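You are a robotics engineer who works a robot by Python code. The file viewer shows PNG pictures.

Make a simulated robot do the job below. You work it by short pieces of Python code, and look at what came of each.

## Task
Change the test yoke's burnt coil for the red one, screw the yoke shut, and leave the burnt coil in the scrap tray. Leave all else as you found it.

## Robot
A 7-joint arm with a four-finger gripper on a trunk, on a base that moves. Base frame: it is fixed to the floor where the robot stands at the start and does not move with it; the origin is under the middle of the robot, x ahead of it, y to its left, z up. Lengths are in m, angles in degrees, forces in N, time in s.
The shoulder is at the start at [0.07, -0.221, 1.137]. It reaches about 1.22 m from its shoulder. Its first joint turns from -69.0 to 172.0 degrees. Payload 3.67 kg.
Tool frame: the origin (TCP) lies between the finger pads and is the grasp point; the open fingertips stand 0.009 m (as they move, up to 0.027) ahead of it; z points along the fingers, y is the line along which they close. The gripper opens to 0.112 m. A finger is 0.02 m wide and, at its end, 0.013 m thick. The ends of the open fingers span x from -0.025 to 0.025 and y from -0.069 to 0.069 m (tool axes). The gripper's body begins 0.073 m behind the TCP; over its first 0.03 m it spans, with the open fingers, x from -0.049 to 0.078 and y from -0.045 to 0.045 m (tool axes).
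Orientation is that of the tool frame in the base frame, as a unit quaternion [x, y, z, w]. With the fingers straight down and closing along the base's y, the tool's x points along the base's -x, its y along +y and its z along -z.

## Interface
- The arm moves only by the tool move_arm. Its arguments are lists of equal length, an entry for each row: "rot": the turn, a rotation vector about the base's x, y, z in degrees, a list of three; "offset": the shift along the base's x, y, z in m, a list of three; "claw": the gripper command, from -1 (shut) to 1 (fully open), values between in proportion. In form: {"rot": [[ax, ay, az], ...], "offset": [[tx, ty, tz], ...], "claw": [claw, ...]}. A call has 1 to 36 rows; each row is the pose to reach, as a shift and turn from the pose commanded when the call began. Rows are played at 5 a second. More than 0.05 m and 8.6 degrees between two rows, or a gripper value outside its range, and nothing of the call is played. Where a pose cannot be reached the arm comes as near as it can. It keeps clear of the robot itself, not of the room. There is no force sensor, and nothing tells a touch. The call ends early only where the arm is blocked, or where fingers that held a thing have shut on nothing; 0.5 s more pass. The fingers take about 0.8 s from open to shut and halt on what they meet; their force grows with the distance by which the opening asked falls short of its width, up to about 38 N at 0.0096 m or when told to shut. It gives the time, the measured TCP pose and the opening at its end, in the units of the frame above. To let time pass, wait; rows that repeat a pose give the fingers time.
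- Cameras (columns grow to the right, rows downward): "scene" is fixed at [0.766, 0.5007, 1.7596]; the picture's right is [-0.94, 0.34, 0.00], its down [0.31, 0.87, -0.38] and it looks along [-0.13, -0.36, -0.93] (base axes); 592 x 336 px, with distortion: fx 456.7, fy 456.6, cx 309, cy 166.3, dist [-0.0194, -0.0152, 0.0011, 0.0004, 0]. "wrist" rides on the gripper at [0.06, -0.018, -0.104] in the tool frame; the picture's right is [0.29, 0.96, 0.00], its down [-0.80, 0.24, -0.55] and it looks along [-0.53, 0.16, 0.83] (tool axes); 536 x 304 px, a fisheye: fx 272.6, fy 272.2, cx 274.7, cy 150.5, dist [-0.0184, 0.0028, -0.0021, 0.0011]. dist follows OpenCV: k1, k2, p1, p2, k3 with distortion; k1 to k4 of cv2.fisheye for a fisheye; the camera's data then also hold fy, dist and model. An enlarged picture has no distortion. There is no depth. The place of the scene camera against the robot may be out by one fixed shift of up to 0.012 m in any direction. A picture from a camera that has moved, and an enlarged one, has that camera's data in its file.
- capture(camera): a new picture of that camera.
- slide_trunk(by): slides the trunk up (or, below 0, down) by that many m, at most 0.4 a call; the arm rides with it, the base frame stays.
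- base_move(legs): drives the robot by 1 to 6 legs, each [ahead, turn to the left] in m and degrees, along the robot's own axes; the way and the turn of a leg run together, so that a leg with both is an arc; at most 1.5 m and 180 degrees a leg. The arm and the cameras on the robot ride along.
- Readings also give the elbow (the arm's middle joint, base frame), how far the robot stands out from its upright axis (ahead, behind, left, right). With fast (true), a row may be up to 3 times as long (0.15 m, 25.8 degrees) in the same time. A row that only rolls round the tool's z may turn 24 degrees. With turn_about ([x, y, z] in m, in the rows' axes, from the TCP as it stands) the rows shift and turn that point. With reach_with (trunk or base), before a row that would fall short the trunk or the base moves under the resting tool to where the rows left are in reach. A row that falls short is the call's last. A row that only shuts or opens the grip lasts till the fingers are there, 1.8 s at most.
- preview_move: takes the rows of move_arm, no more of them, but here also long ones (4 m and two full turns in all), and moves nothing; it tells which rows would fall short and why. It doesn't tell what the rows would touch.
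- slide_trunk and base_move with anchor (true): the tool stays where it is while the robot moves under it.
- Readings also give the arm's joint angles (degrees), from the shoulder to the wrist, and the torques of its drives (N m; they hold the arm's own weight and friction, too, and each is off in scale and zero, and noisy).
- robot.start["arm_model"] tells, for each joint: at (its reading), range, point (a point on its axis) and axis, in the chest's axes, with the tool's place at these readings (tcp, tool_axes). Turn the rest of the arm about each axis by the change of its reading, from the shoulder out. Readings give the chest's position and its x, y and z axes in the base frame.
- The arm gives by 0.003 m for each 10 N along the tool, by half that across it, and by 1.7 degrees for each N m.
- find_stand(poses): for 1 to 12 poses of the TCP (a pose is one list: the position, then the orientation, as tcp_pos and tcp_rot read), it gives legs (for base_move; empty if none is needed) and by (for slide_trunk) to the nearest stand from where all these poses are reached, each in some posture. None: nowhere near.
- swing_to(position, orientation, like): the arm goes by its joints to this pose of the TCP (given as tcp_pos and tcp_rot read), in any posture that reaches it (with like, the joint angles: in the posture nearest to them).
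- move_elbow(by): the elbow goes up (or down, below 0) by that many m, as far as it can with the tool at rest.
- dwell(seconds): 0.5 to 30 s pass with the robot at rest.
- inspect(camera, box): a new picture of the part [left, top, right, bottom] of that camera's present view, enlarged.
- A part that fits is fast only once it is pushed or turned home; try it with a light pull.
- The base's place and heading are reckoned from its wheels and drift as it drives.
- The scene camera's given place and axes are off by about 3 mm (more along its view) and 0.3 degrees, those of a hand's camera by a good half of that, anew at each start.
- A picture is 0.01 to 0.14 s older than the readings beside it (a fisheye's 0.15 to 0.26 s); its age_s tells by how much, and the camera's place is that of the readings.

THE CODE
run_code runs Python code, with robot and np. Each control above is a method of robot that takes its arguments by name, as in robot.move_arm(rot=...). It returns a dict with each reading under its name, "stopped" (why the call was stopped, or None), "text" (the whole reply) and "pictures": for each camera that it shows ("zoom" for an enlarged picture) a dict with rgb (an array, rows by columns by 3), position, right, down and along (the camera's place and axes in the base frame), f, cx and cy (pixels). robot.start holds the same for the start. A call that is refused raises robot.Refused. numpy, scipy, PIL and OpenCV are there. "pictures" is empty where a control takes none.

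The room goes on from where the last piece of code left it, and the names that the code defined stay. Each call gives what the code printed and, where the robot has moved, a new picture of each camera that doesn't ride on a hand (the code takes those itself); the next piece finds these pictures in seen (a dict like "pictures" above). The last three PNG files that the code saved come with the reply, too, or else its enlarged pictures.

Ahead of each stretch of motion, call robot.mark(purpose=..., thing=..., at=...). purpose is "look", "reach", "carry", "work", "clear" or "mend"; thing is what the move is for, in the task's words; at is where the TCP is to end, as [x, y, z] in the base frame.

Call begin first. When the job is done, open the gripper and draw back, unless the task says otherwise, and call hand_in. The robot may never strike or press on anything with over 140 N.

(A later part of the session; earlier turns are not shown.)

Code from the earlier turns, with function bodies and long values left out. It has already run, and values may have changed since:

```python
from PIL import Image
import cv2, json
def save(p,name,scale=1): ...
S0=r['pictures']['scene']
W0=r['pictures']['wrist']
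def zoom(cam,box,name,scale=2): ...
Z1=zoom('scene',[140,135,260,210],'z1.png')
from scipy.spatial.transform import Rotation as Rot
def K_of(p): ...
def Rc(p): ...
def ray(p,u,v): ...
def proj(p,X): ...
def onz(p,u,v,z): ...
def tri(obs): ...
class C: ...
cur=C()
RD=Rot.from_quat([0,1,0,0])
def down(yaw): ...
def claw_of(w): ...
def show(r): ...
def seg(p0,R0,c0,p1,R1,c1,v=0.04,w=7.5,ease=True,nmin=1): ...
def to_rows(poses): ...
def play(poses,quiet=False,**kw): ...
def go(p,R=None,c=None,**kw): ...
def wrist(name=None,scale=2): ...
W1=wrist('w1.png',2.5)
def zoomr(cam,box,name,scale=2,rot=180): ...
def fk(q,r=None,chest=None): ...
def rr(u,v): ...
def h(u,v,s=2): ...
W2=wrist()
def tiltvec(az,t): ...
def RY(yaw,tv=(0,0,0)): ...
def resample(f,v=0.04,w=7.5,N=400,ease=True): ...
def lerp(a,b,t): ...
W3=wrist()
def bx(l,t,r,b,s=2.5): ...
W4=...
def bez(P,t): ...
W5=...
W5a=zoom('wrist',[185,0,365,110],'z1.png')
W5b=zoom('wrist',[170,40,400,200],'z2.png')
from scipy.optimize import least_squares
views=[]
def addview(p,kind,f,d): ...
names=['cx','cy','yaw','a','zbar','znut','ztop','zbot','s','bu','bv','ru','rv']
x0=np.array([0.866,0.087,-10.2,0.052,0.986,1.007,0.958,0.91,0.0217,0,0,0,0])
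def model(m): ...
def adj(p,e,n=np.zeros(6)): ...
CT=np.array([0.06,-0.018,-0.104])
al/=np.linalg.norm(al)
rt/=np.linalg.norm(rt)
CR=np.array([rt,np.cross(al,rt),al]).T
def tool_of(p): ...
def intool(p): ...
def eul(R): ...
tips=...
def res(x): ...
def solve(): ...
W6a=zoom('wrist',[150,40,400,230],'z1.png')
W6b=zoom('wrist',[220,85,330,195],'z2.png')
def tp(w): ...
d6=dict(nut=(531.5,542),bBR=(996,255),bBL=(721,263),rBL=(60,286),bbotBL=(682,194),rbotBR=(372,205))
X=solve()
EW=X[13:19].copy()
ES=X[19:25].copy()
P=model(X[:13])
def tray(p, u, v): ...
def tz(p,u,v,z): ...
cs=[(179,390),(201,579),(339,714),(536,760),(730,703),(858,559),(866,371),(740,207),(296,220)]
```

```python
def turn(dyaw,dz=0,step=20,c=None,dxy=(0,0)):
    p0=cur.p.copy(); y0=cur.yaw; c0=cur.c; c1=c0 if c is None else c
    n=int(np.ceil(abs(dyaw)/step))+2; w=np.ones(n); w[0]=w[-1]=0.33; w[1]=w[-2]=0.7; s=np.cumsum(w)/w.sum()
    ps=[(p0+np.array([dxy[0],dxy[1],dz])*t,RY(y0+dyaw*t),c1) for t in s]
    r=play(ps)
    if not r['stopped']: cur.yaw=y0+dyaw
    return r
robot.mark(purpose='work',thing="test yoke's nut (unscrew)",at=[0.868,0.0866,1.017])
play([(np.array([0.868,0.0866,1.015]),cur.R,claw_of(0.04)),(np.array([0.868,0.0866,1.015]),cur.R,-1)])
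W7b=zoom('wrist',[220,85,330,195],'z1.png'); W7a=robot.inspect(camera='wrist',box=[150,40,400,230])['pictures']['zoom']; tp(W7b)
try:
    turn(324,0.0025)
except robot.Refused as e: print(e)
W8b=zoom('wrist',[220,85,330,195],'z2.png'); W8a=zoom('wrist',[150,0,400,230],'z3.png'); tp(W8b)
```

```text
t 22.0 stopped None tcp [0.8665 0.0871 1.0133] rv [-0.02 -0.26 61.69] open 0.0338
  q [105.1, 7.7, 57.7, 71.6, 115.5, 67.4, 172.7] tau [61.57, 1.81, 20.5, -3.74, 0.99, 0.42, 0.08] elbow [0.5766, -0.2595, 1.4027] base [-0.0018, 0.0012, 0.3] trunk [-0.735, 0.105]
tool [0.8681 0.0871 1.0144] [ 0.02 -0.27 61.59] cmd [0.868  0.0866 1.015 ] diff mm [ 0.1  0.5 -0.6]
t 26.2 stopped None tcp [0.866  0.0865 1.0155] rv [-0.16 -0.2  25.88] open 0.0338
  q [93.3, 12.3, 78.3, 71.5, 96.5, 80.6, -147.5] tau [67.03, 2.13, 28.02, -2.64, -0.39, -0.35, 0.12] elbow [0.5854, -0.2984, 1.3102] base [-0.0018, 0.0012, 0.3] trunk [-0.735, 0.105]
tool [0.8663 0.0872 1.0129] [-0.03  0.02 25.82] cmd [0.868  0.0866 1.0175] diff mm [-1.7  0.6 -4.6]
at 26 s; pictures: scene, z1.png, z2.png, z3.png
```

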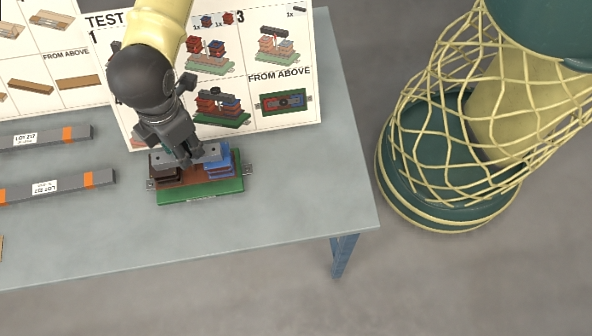

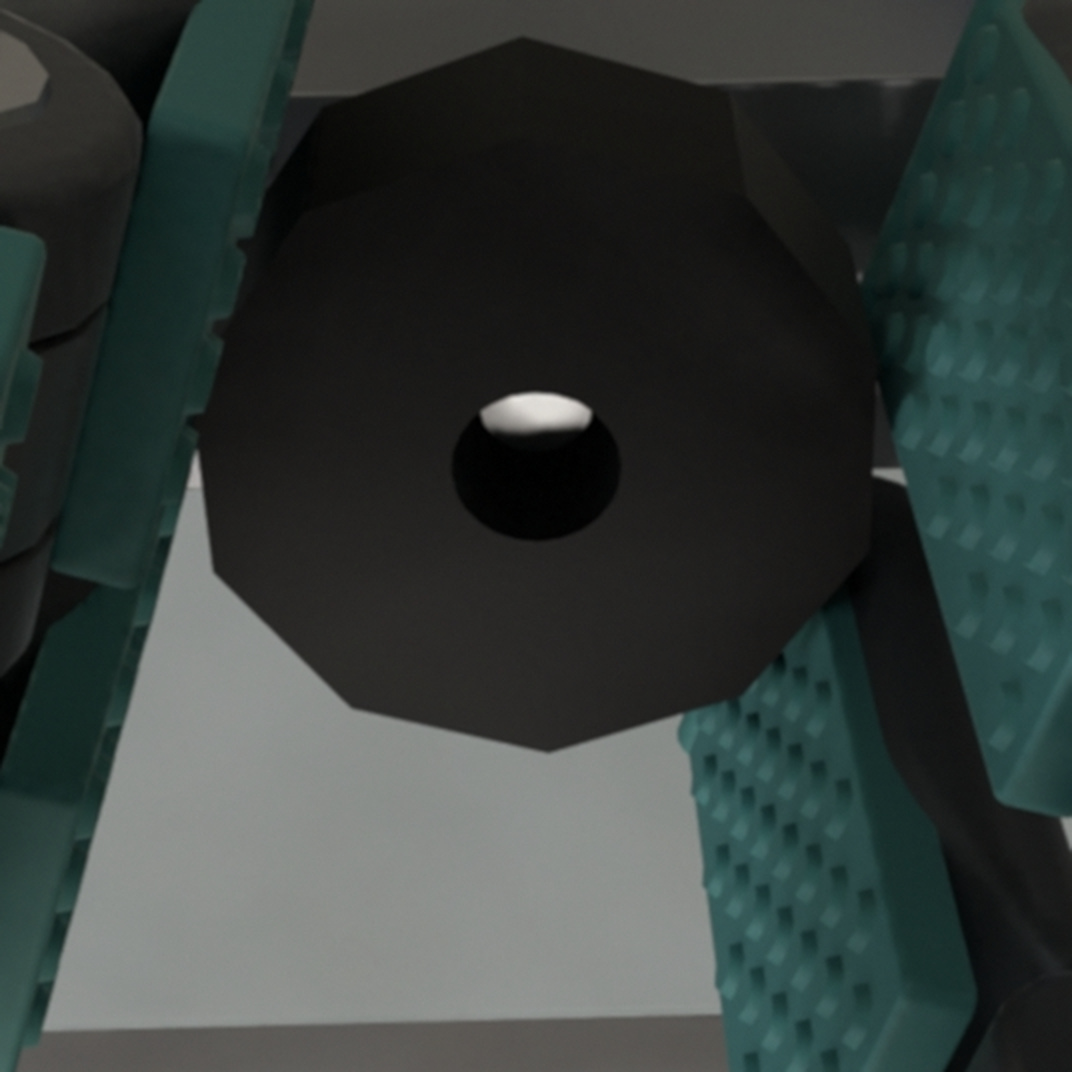

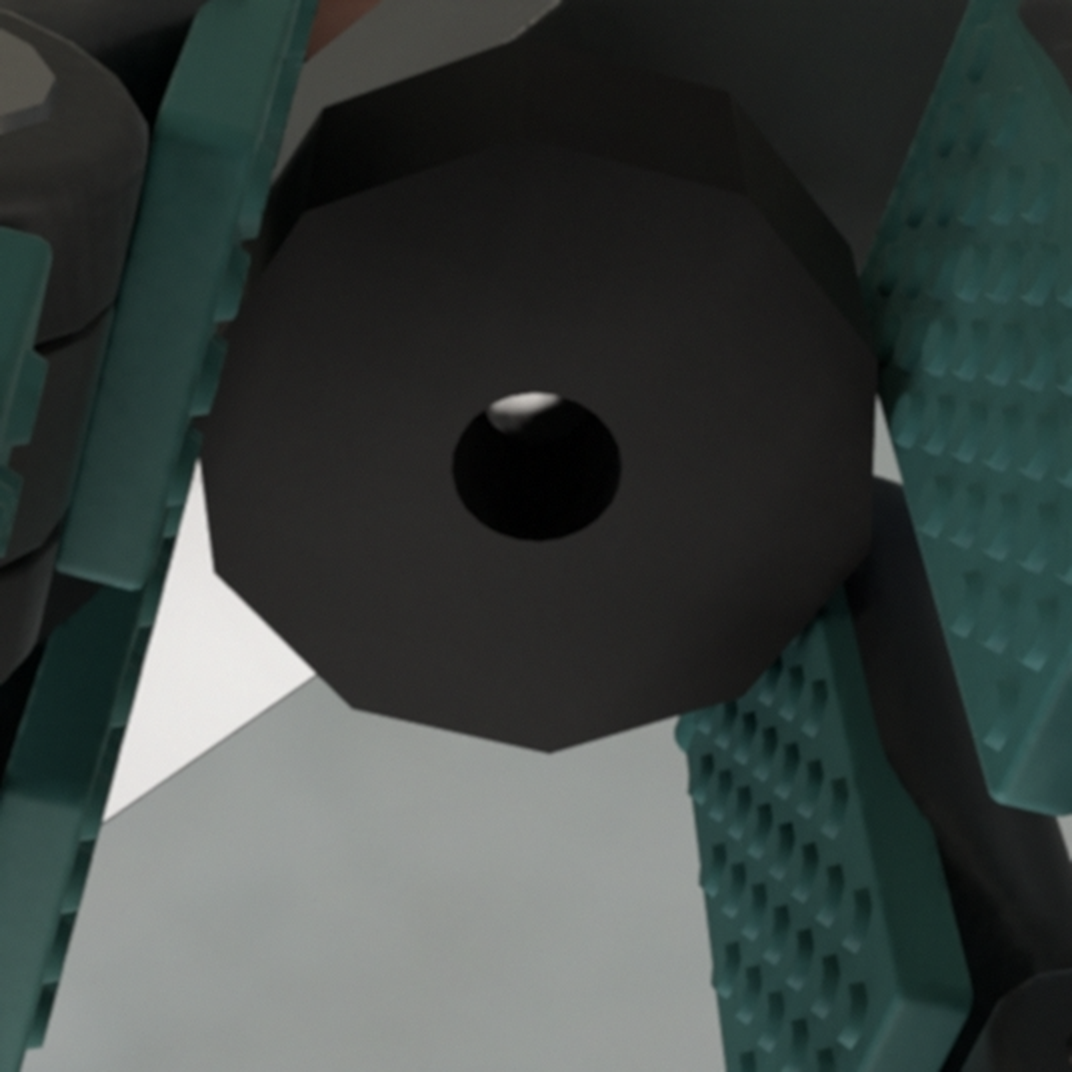

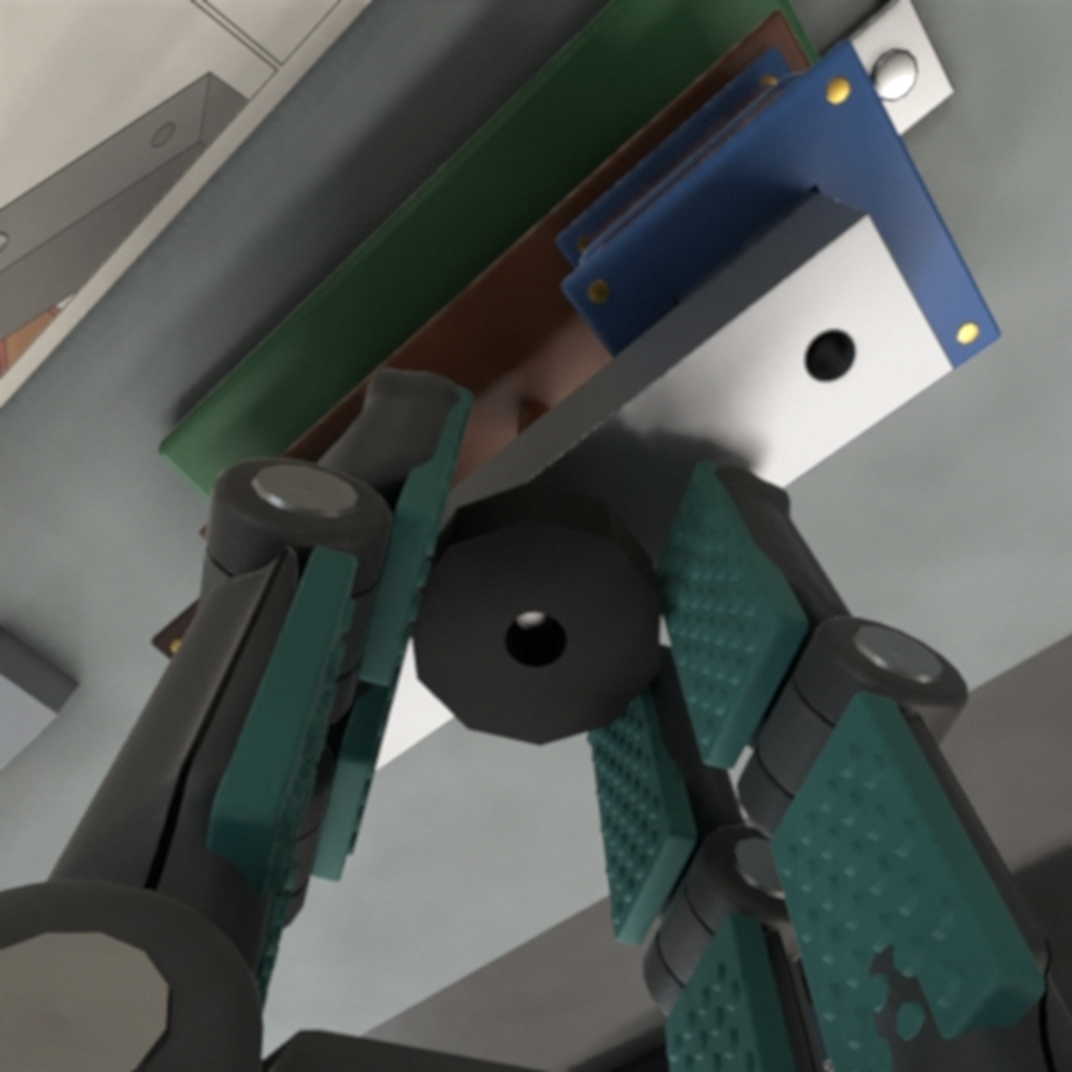

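```python
def blob(p,uv,rad):
    im=p['rgb'].astype(float); u,v=uv
    for it in range(3):
        x0,x1,y0,y1=int(u-rad),int(u+rad)+2,int(v-rad),int(v+rad)+2
        if x0<0 or y0<0 or x1>im.shape[1] or y1>im.shape[0]: return None
        s=im[y0:y1,x0:x1]; sc=cv2.GaussianBlur((s[...,1]-s[...,2])/(s.sum(2)/3+10),(0,0),0.6)
        bg=np.median(np.r_[sc[0],sc[-1],sc[:,0],sc[:,-1]]); mx=np.percentile(sc,95)
        if mx-bg<0.15: return None
        m=(sc>bg+0.45*(mx-bg)).astype(np.uint8); cn,_=cv2.findContours(m,cv2.RETR_EXTERNAL,cv2.CHAIN_APPROX_NONE)
        c=cv2.convexHull(max(cn,key=cv2.contourArea)); M=cv2.moments(c)
        if M['m00']<4: return None
        u,v=x0+M['m10']/M['m00'],y0+M['m01']/M['m00']
    return u,v
def camat(p,pos,R):
    q=dict(p); q['position']=pos+R.apply(CT); q['right'],q['down'],q['along']=(R.as_matrix()@CR).T; return adj(q,EW)
def pnp(p,obs,PP=None,sr=0.0015,verbose=True):
    PP=PP or P; p0,R0=tool_of(p); ks=list(obs)
    f=lambda x:np.r_[((proj(camat(p,p0+x[:3],Rot.from_rotvec(x[3:])*R0),[PP[k] for k in ks])-np.array([obs[k] for k in ks]))/0.4).ravel(),x[:3]/0.0015,x[3:]/sr]
    s=least_squares(f,np.zeros(6),x_scale=0.001); pos=p0+s.x[:3]; R=Rot.from_rotvec(s.x[3:])*R0
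    if verbose: print('pnp',pos,(R*RD.inv()).as_euler('xyz',degrees=True).round(2),'minus cmd mm',((pos-cur.p)*1000).round(1),'rms px',(0.4*np.sqrt(np.mean(s.fun[:-6]**2))).round(2),ks)
    return pos,R
def auto(p,keys):
    q=adj(p,EW); o={}
    for k in keys:
        d=np.linalg.norm(P[k]-q['position']); b=blob(p,proj(q,P[k])[0],p['f']*0.004/d)
        if b: o[k]=b
    return o
for w in (W6a,W7a): pnp(w,auto(w,['bBR','bBL','rBL','bbotBL']))
o=auto(W8a,['bBR','bBL','bFR']); o['holeB']=h(830,355); print(o); pnp(W8a,o)
```

```text
pnp [0.8662 0.0857 1.0126] [ 0.04 -0.19 61.7 ] minus cmd mm [-1.8 -0.9 -4.9] rms px 0.85 ['bBR', 'bBL', 'rBL', 'bbotBL']
pnp [0.8669 0.0857 1.013 ] [-0.02 -0.27 61.6 ] minus cmd mm [-1.1 -0.9 -4.5] rms px 0.41 ['bBR', 'bBL', 'rBL', 'bbotBL']
{'bBR': (418.5125, 44.78472222222222), 'bBL': (298.9653179190751, 145.41811175337187), 'bFR': (483.4708097928437, 166.01694915254237), 'holeB': (414.75, 177.25)}
pnp [0.8668 0.0873 1.0135] [ 0.02  0.04 25.39] minus cmd mm [-1.2  0.7 -4. ] rms px 1.12 ['bBR', 'bBL', 'bFR', 'holeB']
at 26 s; pictures: none, as the robot has not moved
```

```python
def grip(c,p=None):
    return play([(cur.p.copy() if p is None else np.array(p,float),cur.R,c)],quiet=True)
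def insp(box,cam='wrist'): return robot.inspect(camera=cam,box=box)['pictures']['zoom']
NB=[220,85,330,195]; AB=[130,0,420,230]
grip(claw_of(0.05),[0.868,0.0866,1.016])
turn(-306,0,step=23)
Wa=insp(AB); r=grip(-1); print(r['opening'])
Wb=zoom('wrist',NB,'z1.png')
turn(324,0.0025)
W9b=zoom('wrist',NB,'z2.png'); W9a=zoom('wrist',AB,'z3.png'); tp(W9b)
for w in (Wa,W9a): pnp(w,auto(w,['bBR','bBL','bbotBL']))
```

```text
t 30.8 stopped None tcp [0.866  0.0878 1.0157] rv [ 0.01 -0.16 79.77] open 0.0499
  q [104.4, 8.2, 59.2, 71.6, 114.2, 68.5, 155.1] tau [62.08, 2.48, 19.85, -5.69, 0.12, -0.08, -0.02] elbow [0.5789, -0.2658, 1.3971] base [-0.0018, 0.0012, 0.3] trunk [-0.735, 0.105]
0.0327
t 35.9 stopped None tcp [0.8663 0.0867 1.0173] rv [ 0.3   0.13 44.16] open 0.0324
  q [93.7, 12.1, 78.0, 71.1, 97.3, 80.8, -166.2] tau [66.69, 2.78, 26.44, -2.02, -0.79, -0.21, 0.02] elbow [0.5869, -0.2979, 1.3128] base [-0.0018, 0.0012, 0.3] trunk [-0.735, 0.105]
tool [0.8668 0.0856 1.0163] [ 0.12  0.33 44.23] cmd [0.868  0.0866 1.0185] diff mm [-1.2 -1.  -2.2]
pnp [0.8682 0.0828 1.0189] [-0.07 -0.1  79.89] minus cmd mm [ 0.2 -3.8  0.4] rms px 1.21 ['bBR', 'bBL', 'bbotBL']
pnp [0.867  0.0871 1.0164] [ 0.13  0.31 44.17] minus cmd mm [-1.   0.5 -2.1] rms px 0.39 ['bBR', 'bBL', 'bbotBL']
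at 36 s; pictures: scene, z1.png, z2.png, z3.png
```

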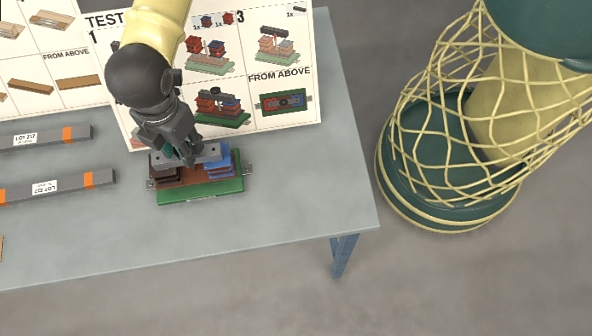

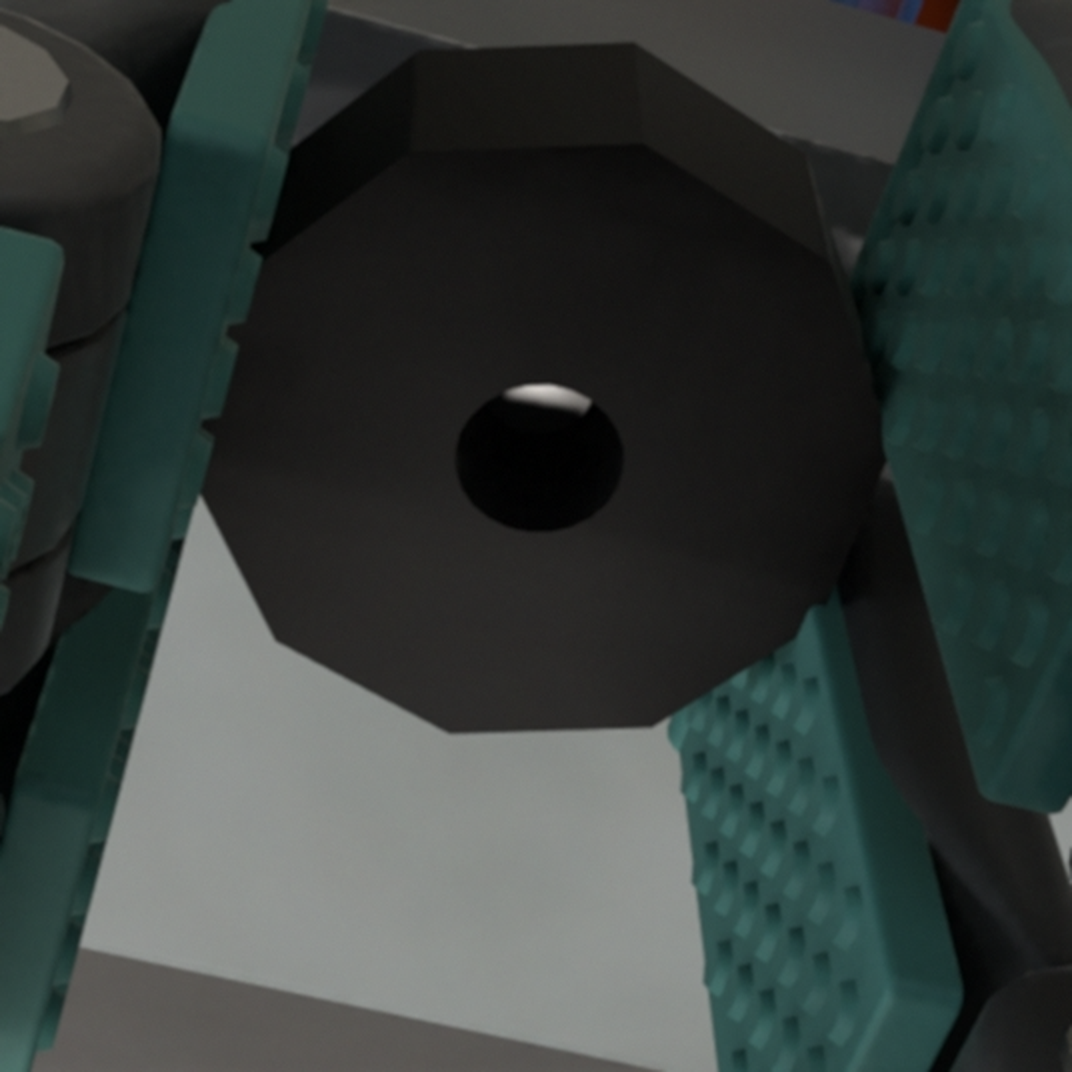

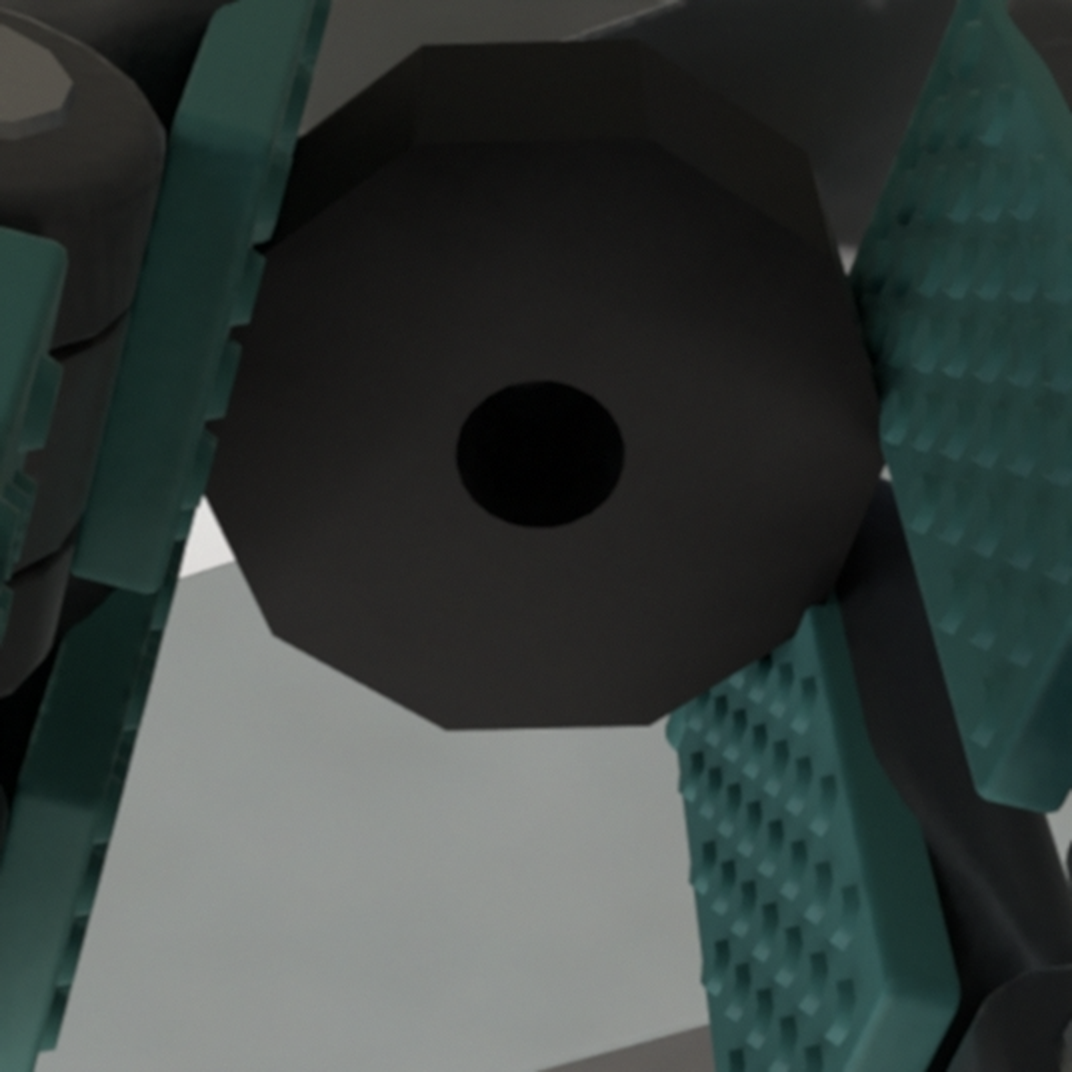

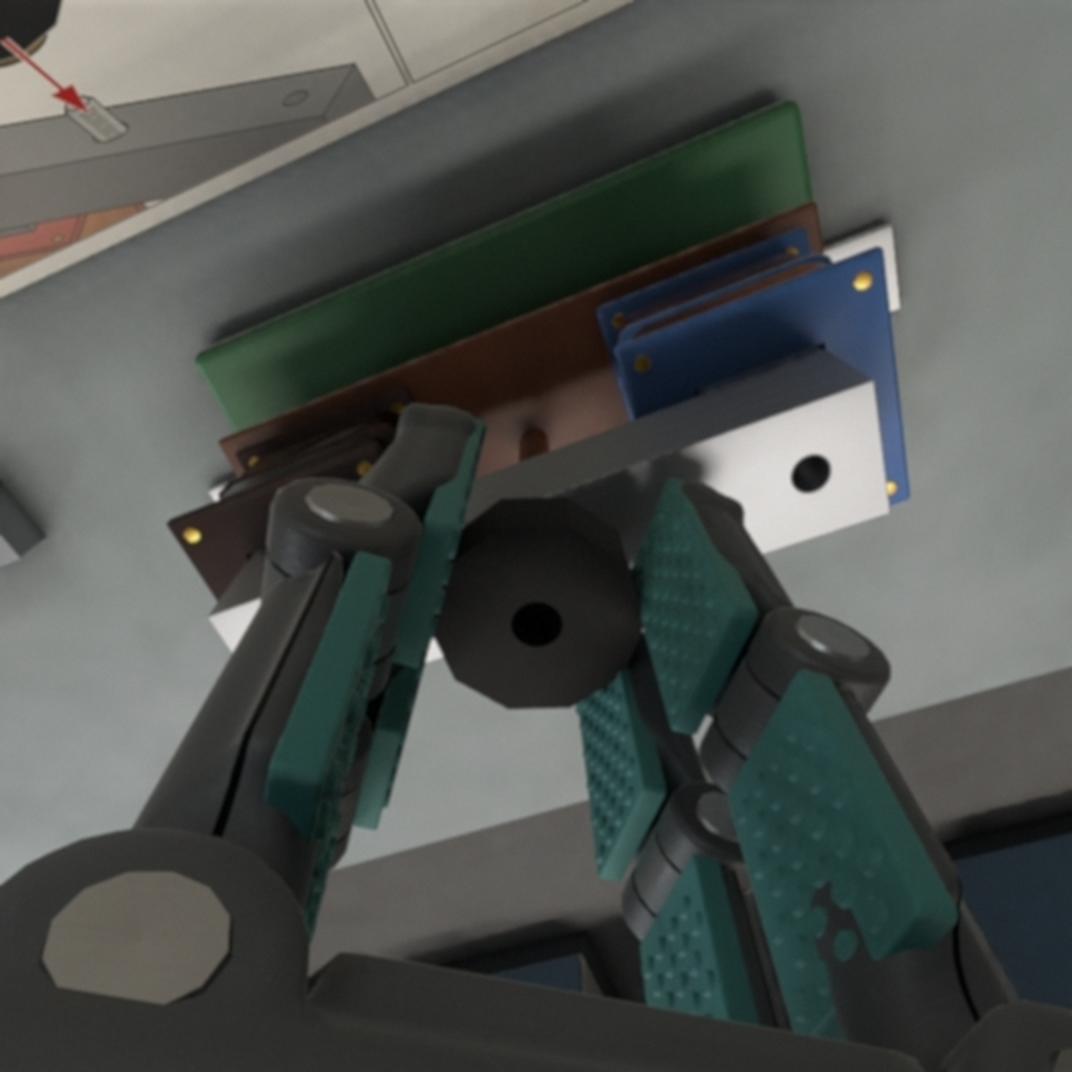

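```python
def bright(p,g=0.45): return (255*(p['rgb']/255.)**g).astype(np.uint8)
Hb=insp([255,110,300,155])
Image.fromarray(np.hstack([bright(w)[150:310,190:350] for w in (W7b,W8b,Wb,W9b)])).resize((1600,400),Image.LANCZOS).save('z1.png')
Image.fromarray(bright(Hb)).save('z2.png')
S9=zoom('scene',[150,120,230,180],'z3.png')
o=auto(W9a,['bBR','bBL','rBL','bbotBL']); o['holeB']=h(811,473); pnp(W9a,o)
```

```text
pnp [0.8673 0.0863 1.0164] [ 0.25  0.32 43.75] minus cmd mm [-0.7 -0.3 -2.1] rms px 0.77 ['bBR', 'bBL', 'rBL', 'bbotBL', 'holeB']
at 36 s; pictures: z1.png, z2.png, z3.png
```

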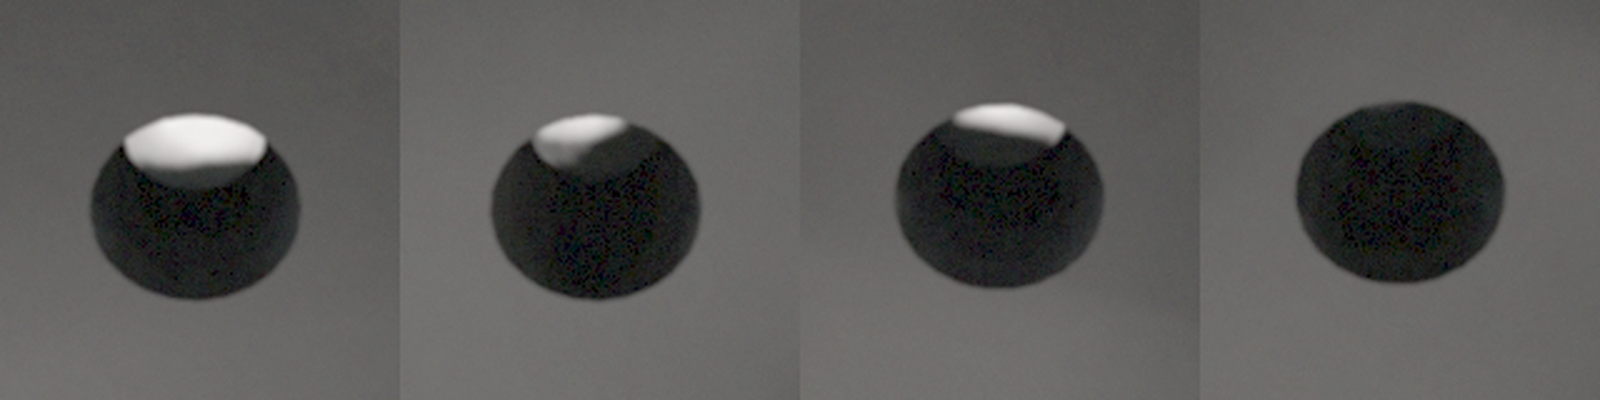

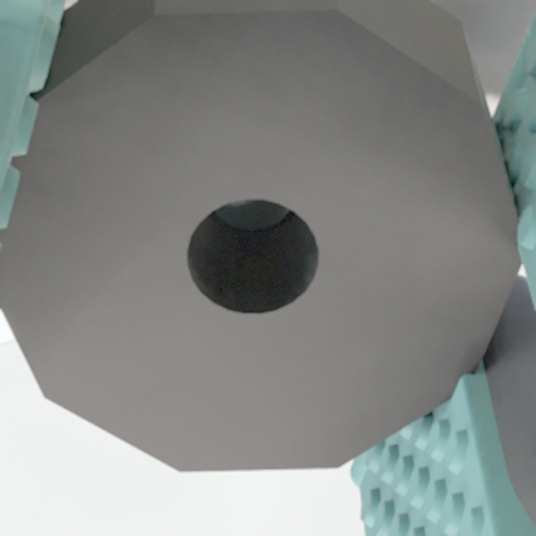

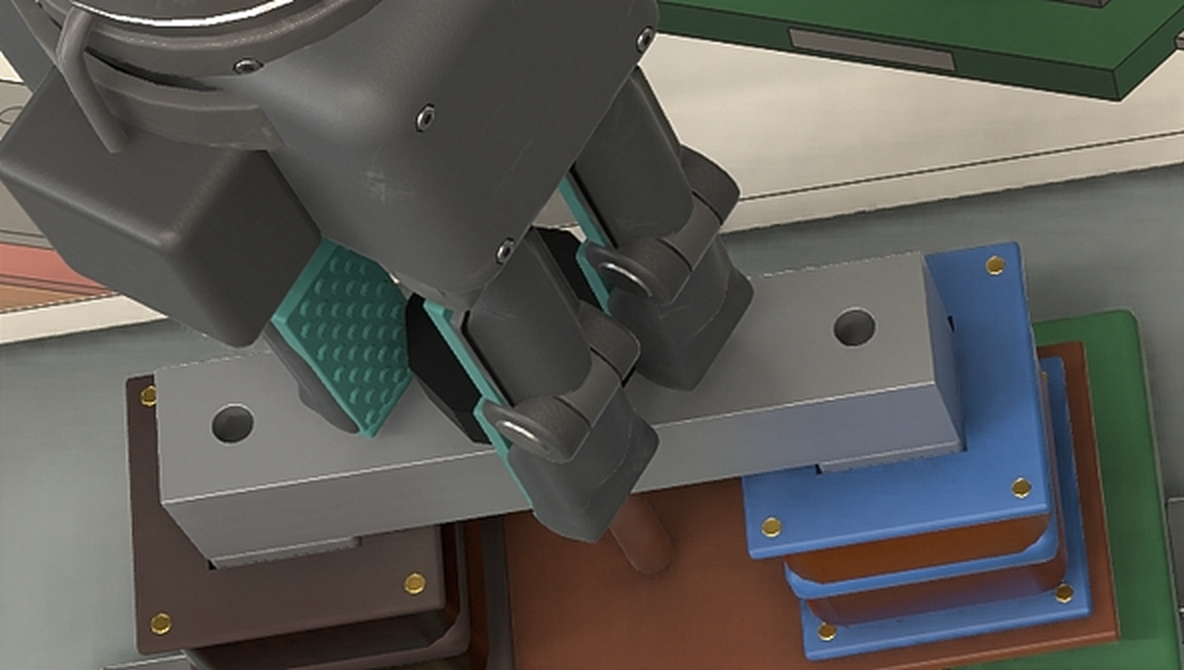

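```python
HB=[255,110,300,155]
def unstroke(z0,rise=0.003):
    grip(claw_of(0.05),[0.8682,0.0866,z0])
    turn(-324,0,step=23)
    r=grip(-1); print(r['opening'])
    H0=insp(HB)
    turn(324,rise)
    H1=insp(HB); Wa=insp(AB); tp(Wa); pnp(Wa,auto(Wa,['bBR','bBL','rBL','bbotBL']))
    Image.fromarray(np.hstack([bright(H0),bright(H1),Wa['rgb']])).save('z1.png'); return Wa
Wa=unstroke(1.0168)
```

```text
t 40.5 stopped None tcp [0.8658 0.085  1.0176] rv [ 0.1  -0.23 79.45] open 0.0499
  q [104.3, 8.5, 59.8, 71.6, 113.8, 69.0, 155.4] tau [60.5, 3.25, 21.11, -4.87, 0.01, 0.0, 0.08] elbow [0.5791, -0.2675, 1.3973] base [-0.0018, 0.0012, 0.3] trunk [-0.735, 0.105]
0.0339
t 45.5 stopped None tcp [0.8664 0.0868 1.0186] rv [ 0.15  0.06 44.16] open 0.0339
  q [94.0, 12.4, 78.2, 71.6, 97.3, 80.9, -165.9] tau [62.96, 3.6, 24.24, -2.39, -0.5, 0.37, 0.16] elbow [0.5855, -0.2988, 1.3124] base [-0.0018, 0.0012, 0.3] trunk [-0.735, 0.105]
tool [0.8661 0.0851 1.0192] [ 0.12  0.06 44.2 ] cmd [0.8682 0.0866 1.0198] diff mm [-2.1 -1.5 -0.6]
pnp [0.8668 0.0858 1.0191] [ 0.4   0.18 42.74] minus cmd mm [-1.4 -0.8 -0.7] rms px 2.47 ['bBR', 'bBL', 'rBL', 'bbotBL']
at 45 s; pictures: scene, z1.png
```

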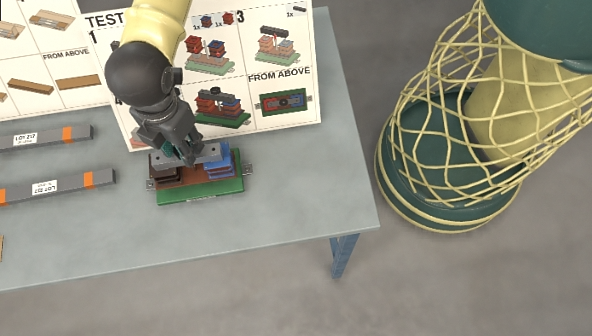

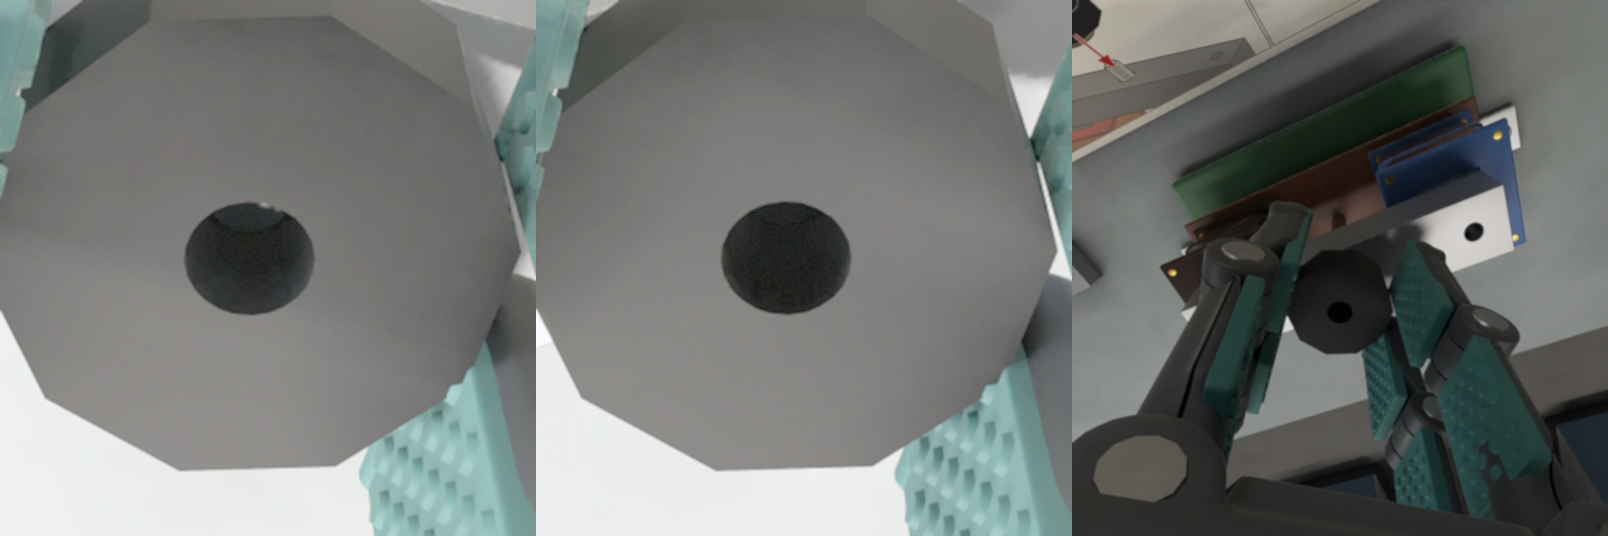

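```python
robot.mark(purpose='carry',thing="test yoke's nut",at=[0.8682,0.0866,1.04])
go(cur.p+[0,0,0.004])
H1=insp(HB); Wa=insp(AB); tp(Wa); pnp(Wa,auto(Wa,['bBR','bBL','rBL']))
Image.fromarray(np.hstack([bright(H1,0.35),Wa['rgb']])).save('z1.png')
```

```text
t 45.8 stopped None tcp [0.8664 0.0868 1.0187] rv [ 0.04  0.11 44.16] open 0.0339
  q [94.0, 12.5, 78.2, 71.7, 97.2, 80.9, -165.8] tau [70.51, 2.82, 30.22, -1.94, 0.12, 0.59, 0.11] elbow [0.5895, -0.2978, 1.3146] base [-0.0018, 0.0012, 0.3] trunk [-0.735, 0.105]
tool [0.8662 0.0851 1.0191] [ 0.09  0.09 44.17] cmd [0.8682 0.0866 1.0238] diff mm [-2.  -1.5 -4.7]
pnp [0.8666 0.0855 1.0187] [ 0.09  0.08 44.13] minus cmd mm [-1.6 -1.1 -5.1] rms px 0.2 ['bBR', 'bBL', 'rBL']
at 46 s; pictures: scene, z1.png
```

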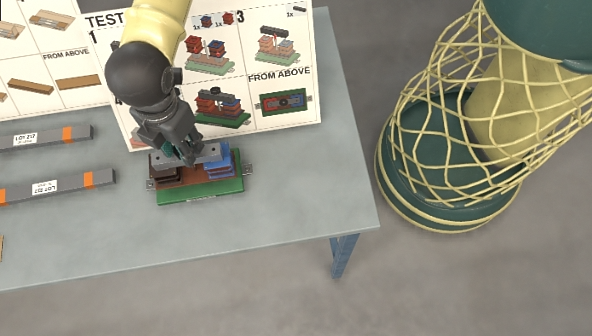

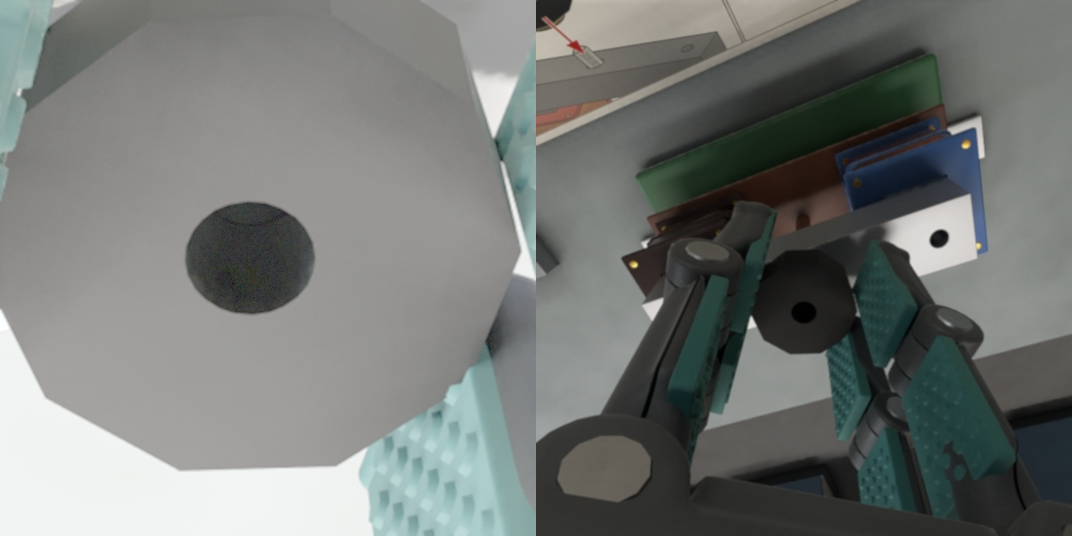

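```python
import time
def unstroke(z0,rise=0.0055):
    robot.mark(purpose='work',thing="test yoke's nut (unscrew)",at=[0.8682,0.0866,z0+0.002])
    grip(claw_of(0.05),[0.8684,0.087,z0])
    turn(-324,0,step=23)
    r=grip(-1); print(r['opening'])
    time.sleep(0.4); H0=insp(HB); tp(H0)
    turn(324,rise); time.sleep(0.4)
    H1=insp(HB); Wa=insp(AB); tp(Wa); pnp(Wa,auto(Wa,['bBR','bBL','rBL']))
    Image.fromarray(np.hstack([bright(H0,.35),bright(H1,.35),Wa['rgb']])).save('z1.png'); return Wa
Wa=unstroke(1.018)
```

```text
t 50.6 stopped None tcp [0.867  0.0854 1.0185] rv [ 0.01 -0.16 79.45] open 0.0506
  q [103.9, 8.7, 60.6, 71.5, 113.0, 69.6, 155.5] tau [60.91, 3.39, 20.67, -5.36, 0.02, -0.02, 0.03] elbow [0.5772, -0.2683, 1.3901] base [-0.0018, 0.0012, 0.3] trunk [-0.735, 0.105]
0.0338
tool [0.866  0.0863 1.0172] [ 0.08 -0.19 79.77] cmd [0.8684 0.087  1.018 ] diff mm [-2.4 -0.7 -0.8]
t 55.3 stopped None tcp [0.8652 0.086  1.0193] rv [ 0.21 -0.09 43.94] open 0.0338
  q [93.3, 12.4, 78.8, 71.6, 96.4, 81.0, -165.5] tau [69.26, 3.15, 28.76, -2.72, -0.38, 0.35, -0.05] elbow [0.5856, -0.2975, 1.3121] base [-0.0018, 0.0012, 0.3] trunk [-0.735, 0.105]
tool [0.8661 0.0863 1.0184] [ 0.05 -0.02 43.91] cmd [0.8684 0.087  1.0235] diff mm [-2.3 -0.7 -5.1]
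pnp [0.8666 0.0867 1.0193] [ 0.25  0.13 42.63] minus cmd mm [-1.8 -0.3 -4.2] rms px 2.5 ['bBR', 'bBL', 'rBL']
at 55 s; pictures: scene, z1.png
```

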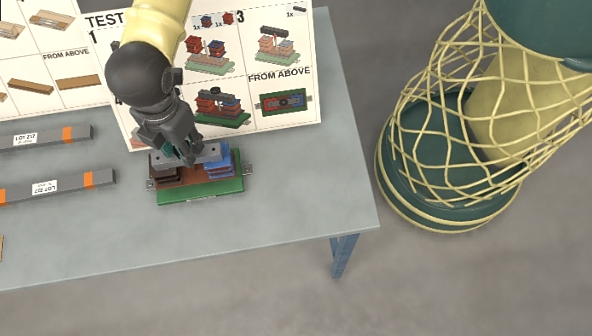

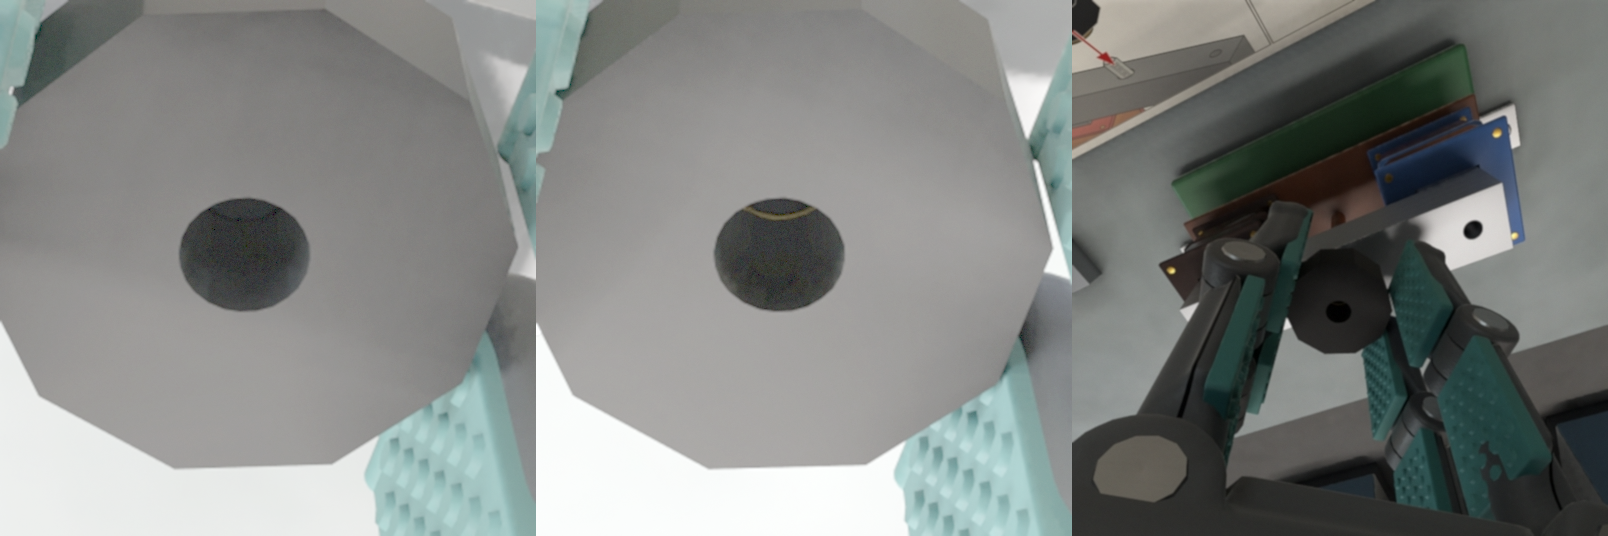

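```python
Wa=insp(AB); pnp(Wa,auto(Wa,['bBR','bBL','rBL']))
nst=4; z0=1.018
for i in range(2):
    z0+=0.0011; Wa=unstroke(z0); nst+=1
    dz=(tool_of(Wa)[0][2]+cur.r['tcp_pos'][2])/2-cur.p[2]; print('stroke',nst,'dz',dz)
    if dz>-0.0028 or cur.r['joint torques'][0]<65: break
```

```text
pnp [0.8667 0.0867 1.0193] [ 0.26  0.13 42.64] minus cmd mm [-1.7 -0.3 -4.2] rms px 2.49 ['bBR', 'bBL', 'rBL']
t 59.9 stopped None tcp [0.8667 0.0868 1.0188] rv [ 0.18 -0.15 79.61] open 0.0503
  q [103.6, 8.7, 61.1, 71.4, 112.6, 70.0, 155.7] tau [61.43, 1.37, 21.86, -5.72, 0.19, -0.04, -0.01] elbow [0.5784, -0.2715, 1.3923] base [-0.0018, 0.0012, 0.3] trunk [-0.735, 0.105]
0.0322
tool [0.8675 0.0854 1.0199] [ 0.1  -0.17 79.84] cmd [0.8684 0.087  1.0191] diff mm [-0.9 -1.6  0.8]
t 65.2 stopped None tcp [0.8676 0.0874 1.0245] rv [ 0.09  0.21 43.79] open 0.0322
  q [93.7, 12.3, 79.2, 71.2, 96.9, 81.8, -165.7] tau [62.14, 2.14, 24.49, -1.6, 0.17, -0.03, 0.15] elbow [0.5854, -0.2992, 1.3106] base [-0.0018, 0.0012, 0.3] trunk [-0.735, 0.105]
tool [0.8677 0.0857 1.0266] [ 0.27  0.19 43.73] cmd [0.8684 0.087  1.0246] diff mm [-0.7 -1.3  2. ]
pnp [0.8671 0.086  1.0241] [ 0.28  0.19 43.72] minus cmd mm [-1.3 -1.  -0.5] rms px 0.19 ['bBR', 'bBL', 'rBL']
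stroke 5 dz 0.0009422252889124128
at 65 s; pictures: scene, z1.png
```

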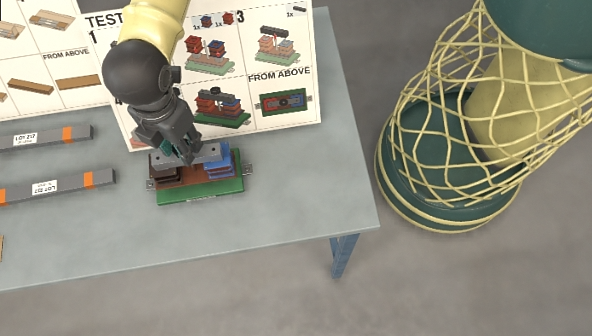

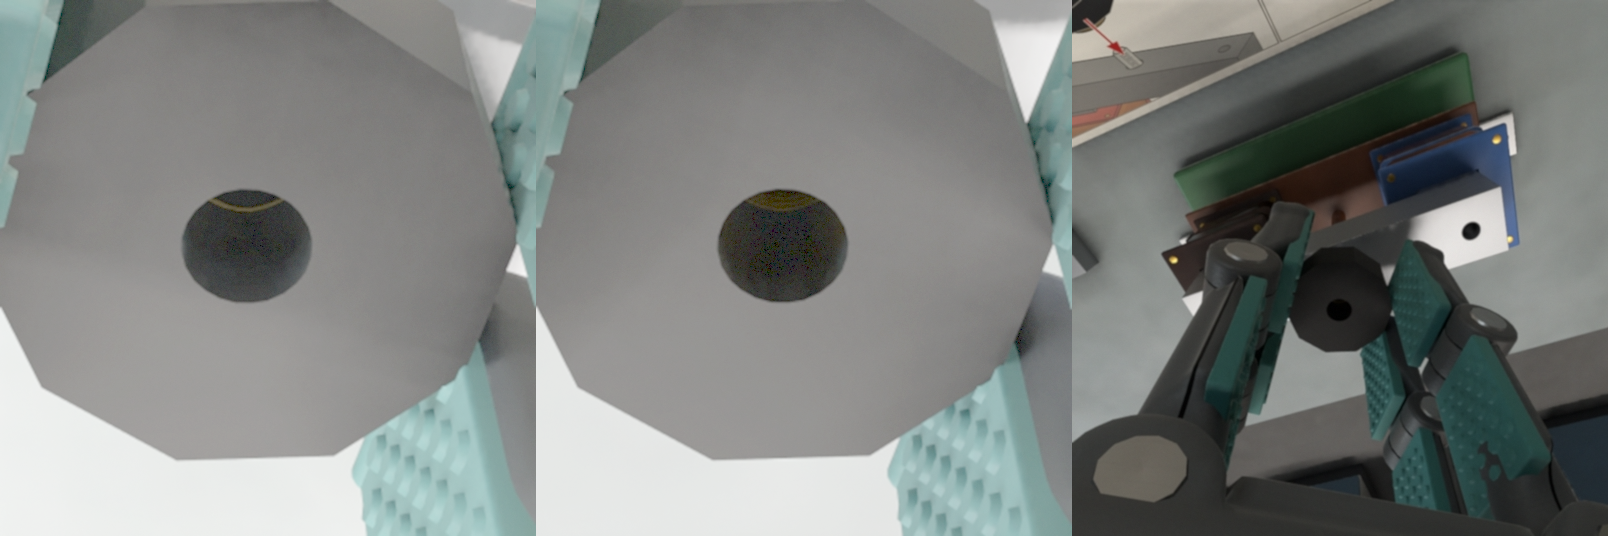

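```python
NUT_OFF=dict(p=cur.p.copy(),yaw=cur.yaw,A=Wa,N=zoom('wrist',NB,'z1.png'))
aw=lambda p:adj(p,EW); asn=lambda p:adj(p,ES)
p8=pnp(W8a,{**auto(W8a,['bBR','bBL','bFR']),'holeB':h(830,355)},sr=0.005); c8=camat(W8a,*p8)
p5=pnp(W5a,views[3][2]); c5=camat(W5a,*p5)
print('tab front',tri([(c8,*h(955,91)),(c5,*h(990,533)),(asn(Z1),*h(1061,341))]))
print('tab back',tri([(c5,*h(1003,427)),(asn(Z1),*h(1051,252))]))
print('green BR',tri([(c5,*h(937,244)),(asn(Z1),*h(938,112))]))
print('brown BR',tri([(c5,*h(927,364)),(asn(Z1),*h(896,138))]))
print('corner',tri([(asn(S0),948/2.5-.3,567/2.5-.3),(aw(W0),*h(475,205)),(camat(W5,*p5),*h(1163,356,2.5))]))
print('lot',tri([(camat(W5,*p5),*h(156,324,2.5)),(asn(S0),2.3,261)]))
St=zoom('scene',[230,150,270,205],'z2.png')
Wt=zoom('wrist',[400,60,536,200],'z3.png')
```

```text
pnp [0.8667 0.0864 1.0137] [ 0.07 -0.05 24.62] minus cmd mm [ -1.7  -0.6 -10.9] rms px 0.35 ['bBR', 'bBL', 'bFR', 'holeB']
pnp [0.8666 0.086  1.1154] [-0.04  0.17 61.69] minus cmd mm [-1.8 -1.  90.8] rms px 0.28 ['nut', 'holeB', 'bBR', 'bBL', 'bFR', 'rBL', 'rBR', 'bbotBL', 'rbotBR']
tab front (array([0.759 , 0.1171, 0.8654]), [0.0005, 0.0002, 0.0006])
tab back (array([0.755 , 0.0938, 0.864 ]), [0.0, 0.0])
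green BR (array([0.7704, 0.0527, 0.8715]), [0.0002, 0.0002])
brown BR (array([0.7811, 0.0711, 0.9026]), [0.0002, 0.0002])
corner (array([0.5476, 0.3127, 0.859 ]), [0.0031, 0.001, 0.0032])
lot (array([1.287 , 0.1272, 0.8619]), [0.0012, 0.0012])
at 65 s; pictures: z1.png, z2.png, z3.png
```

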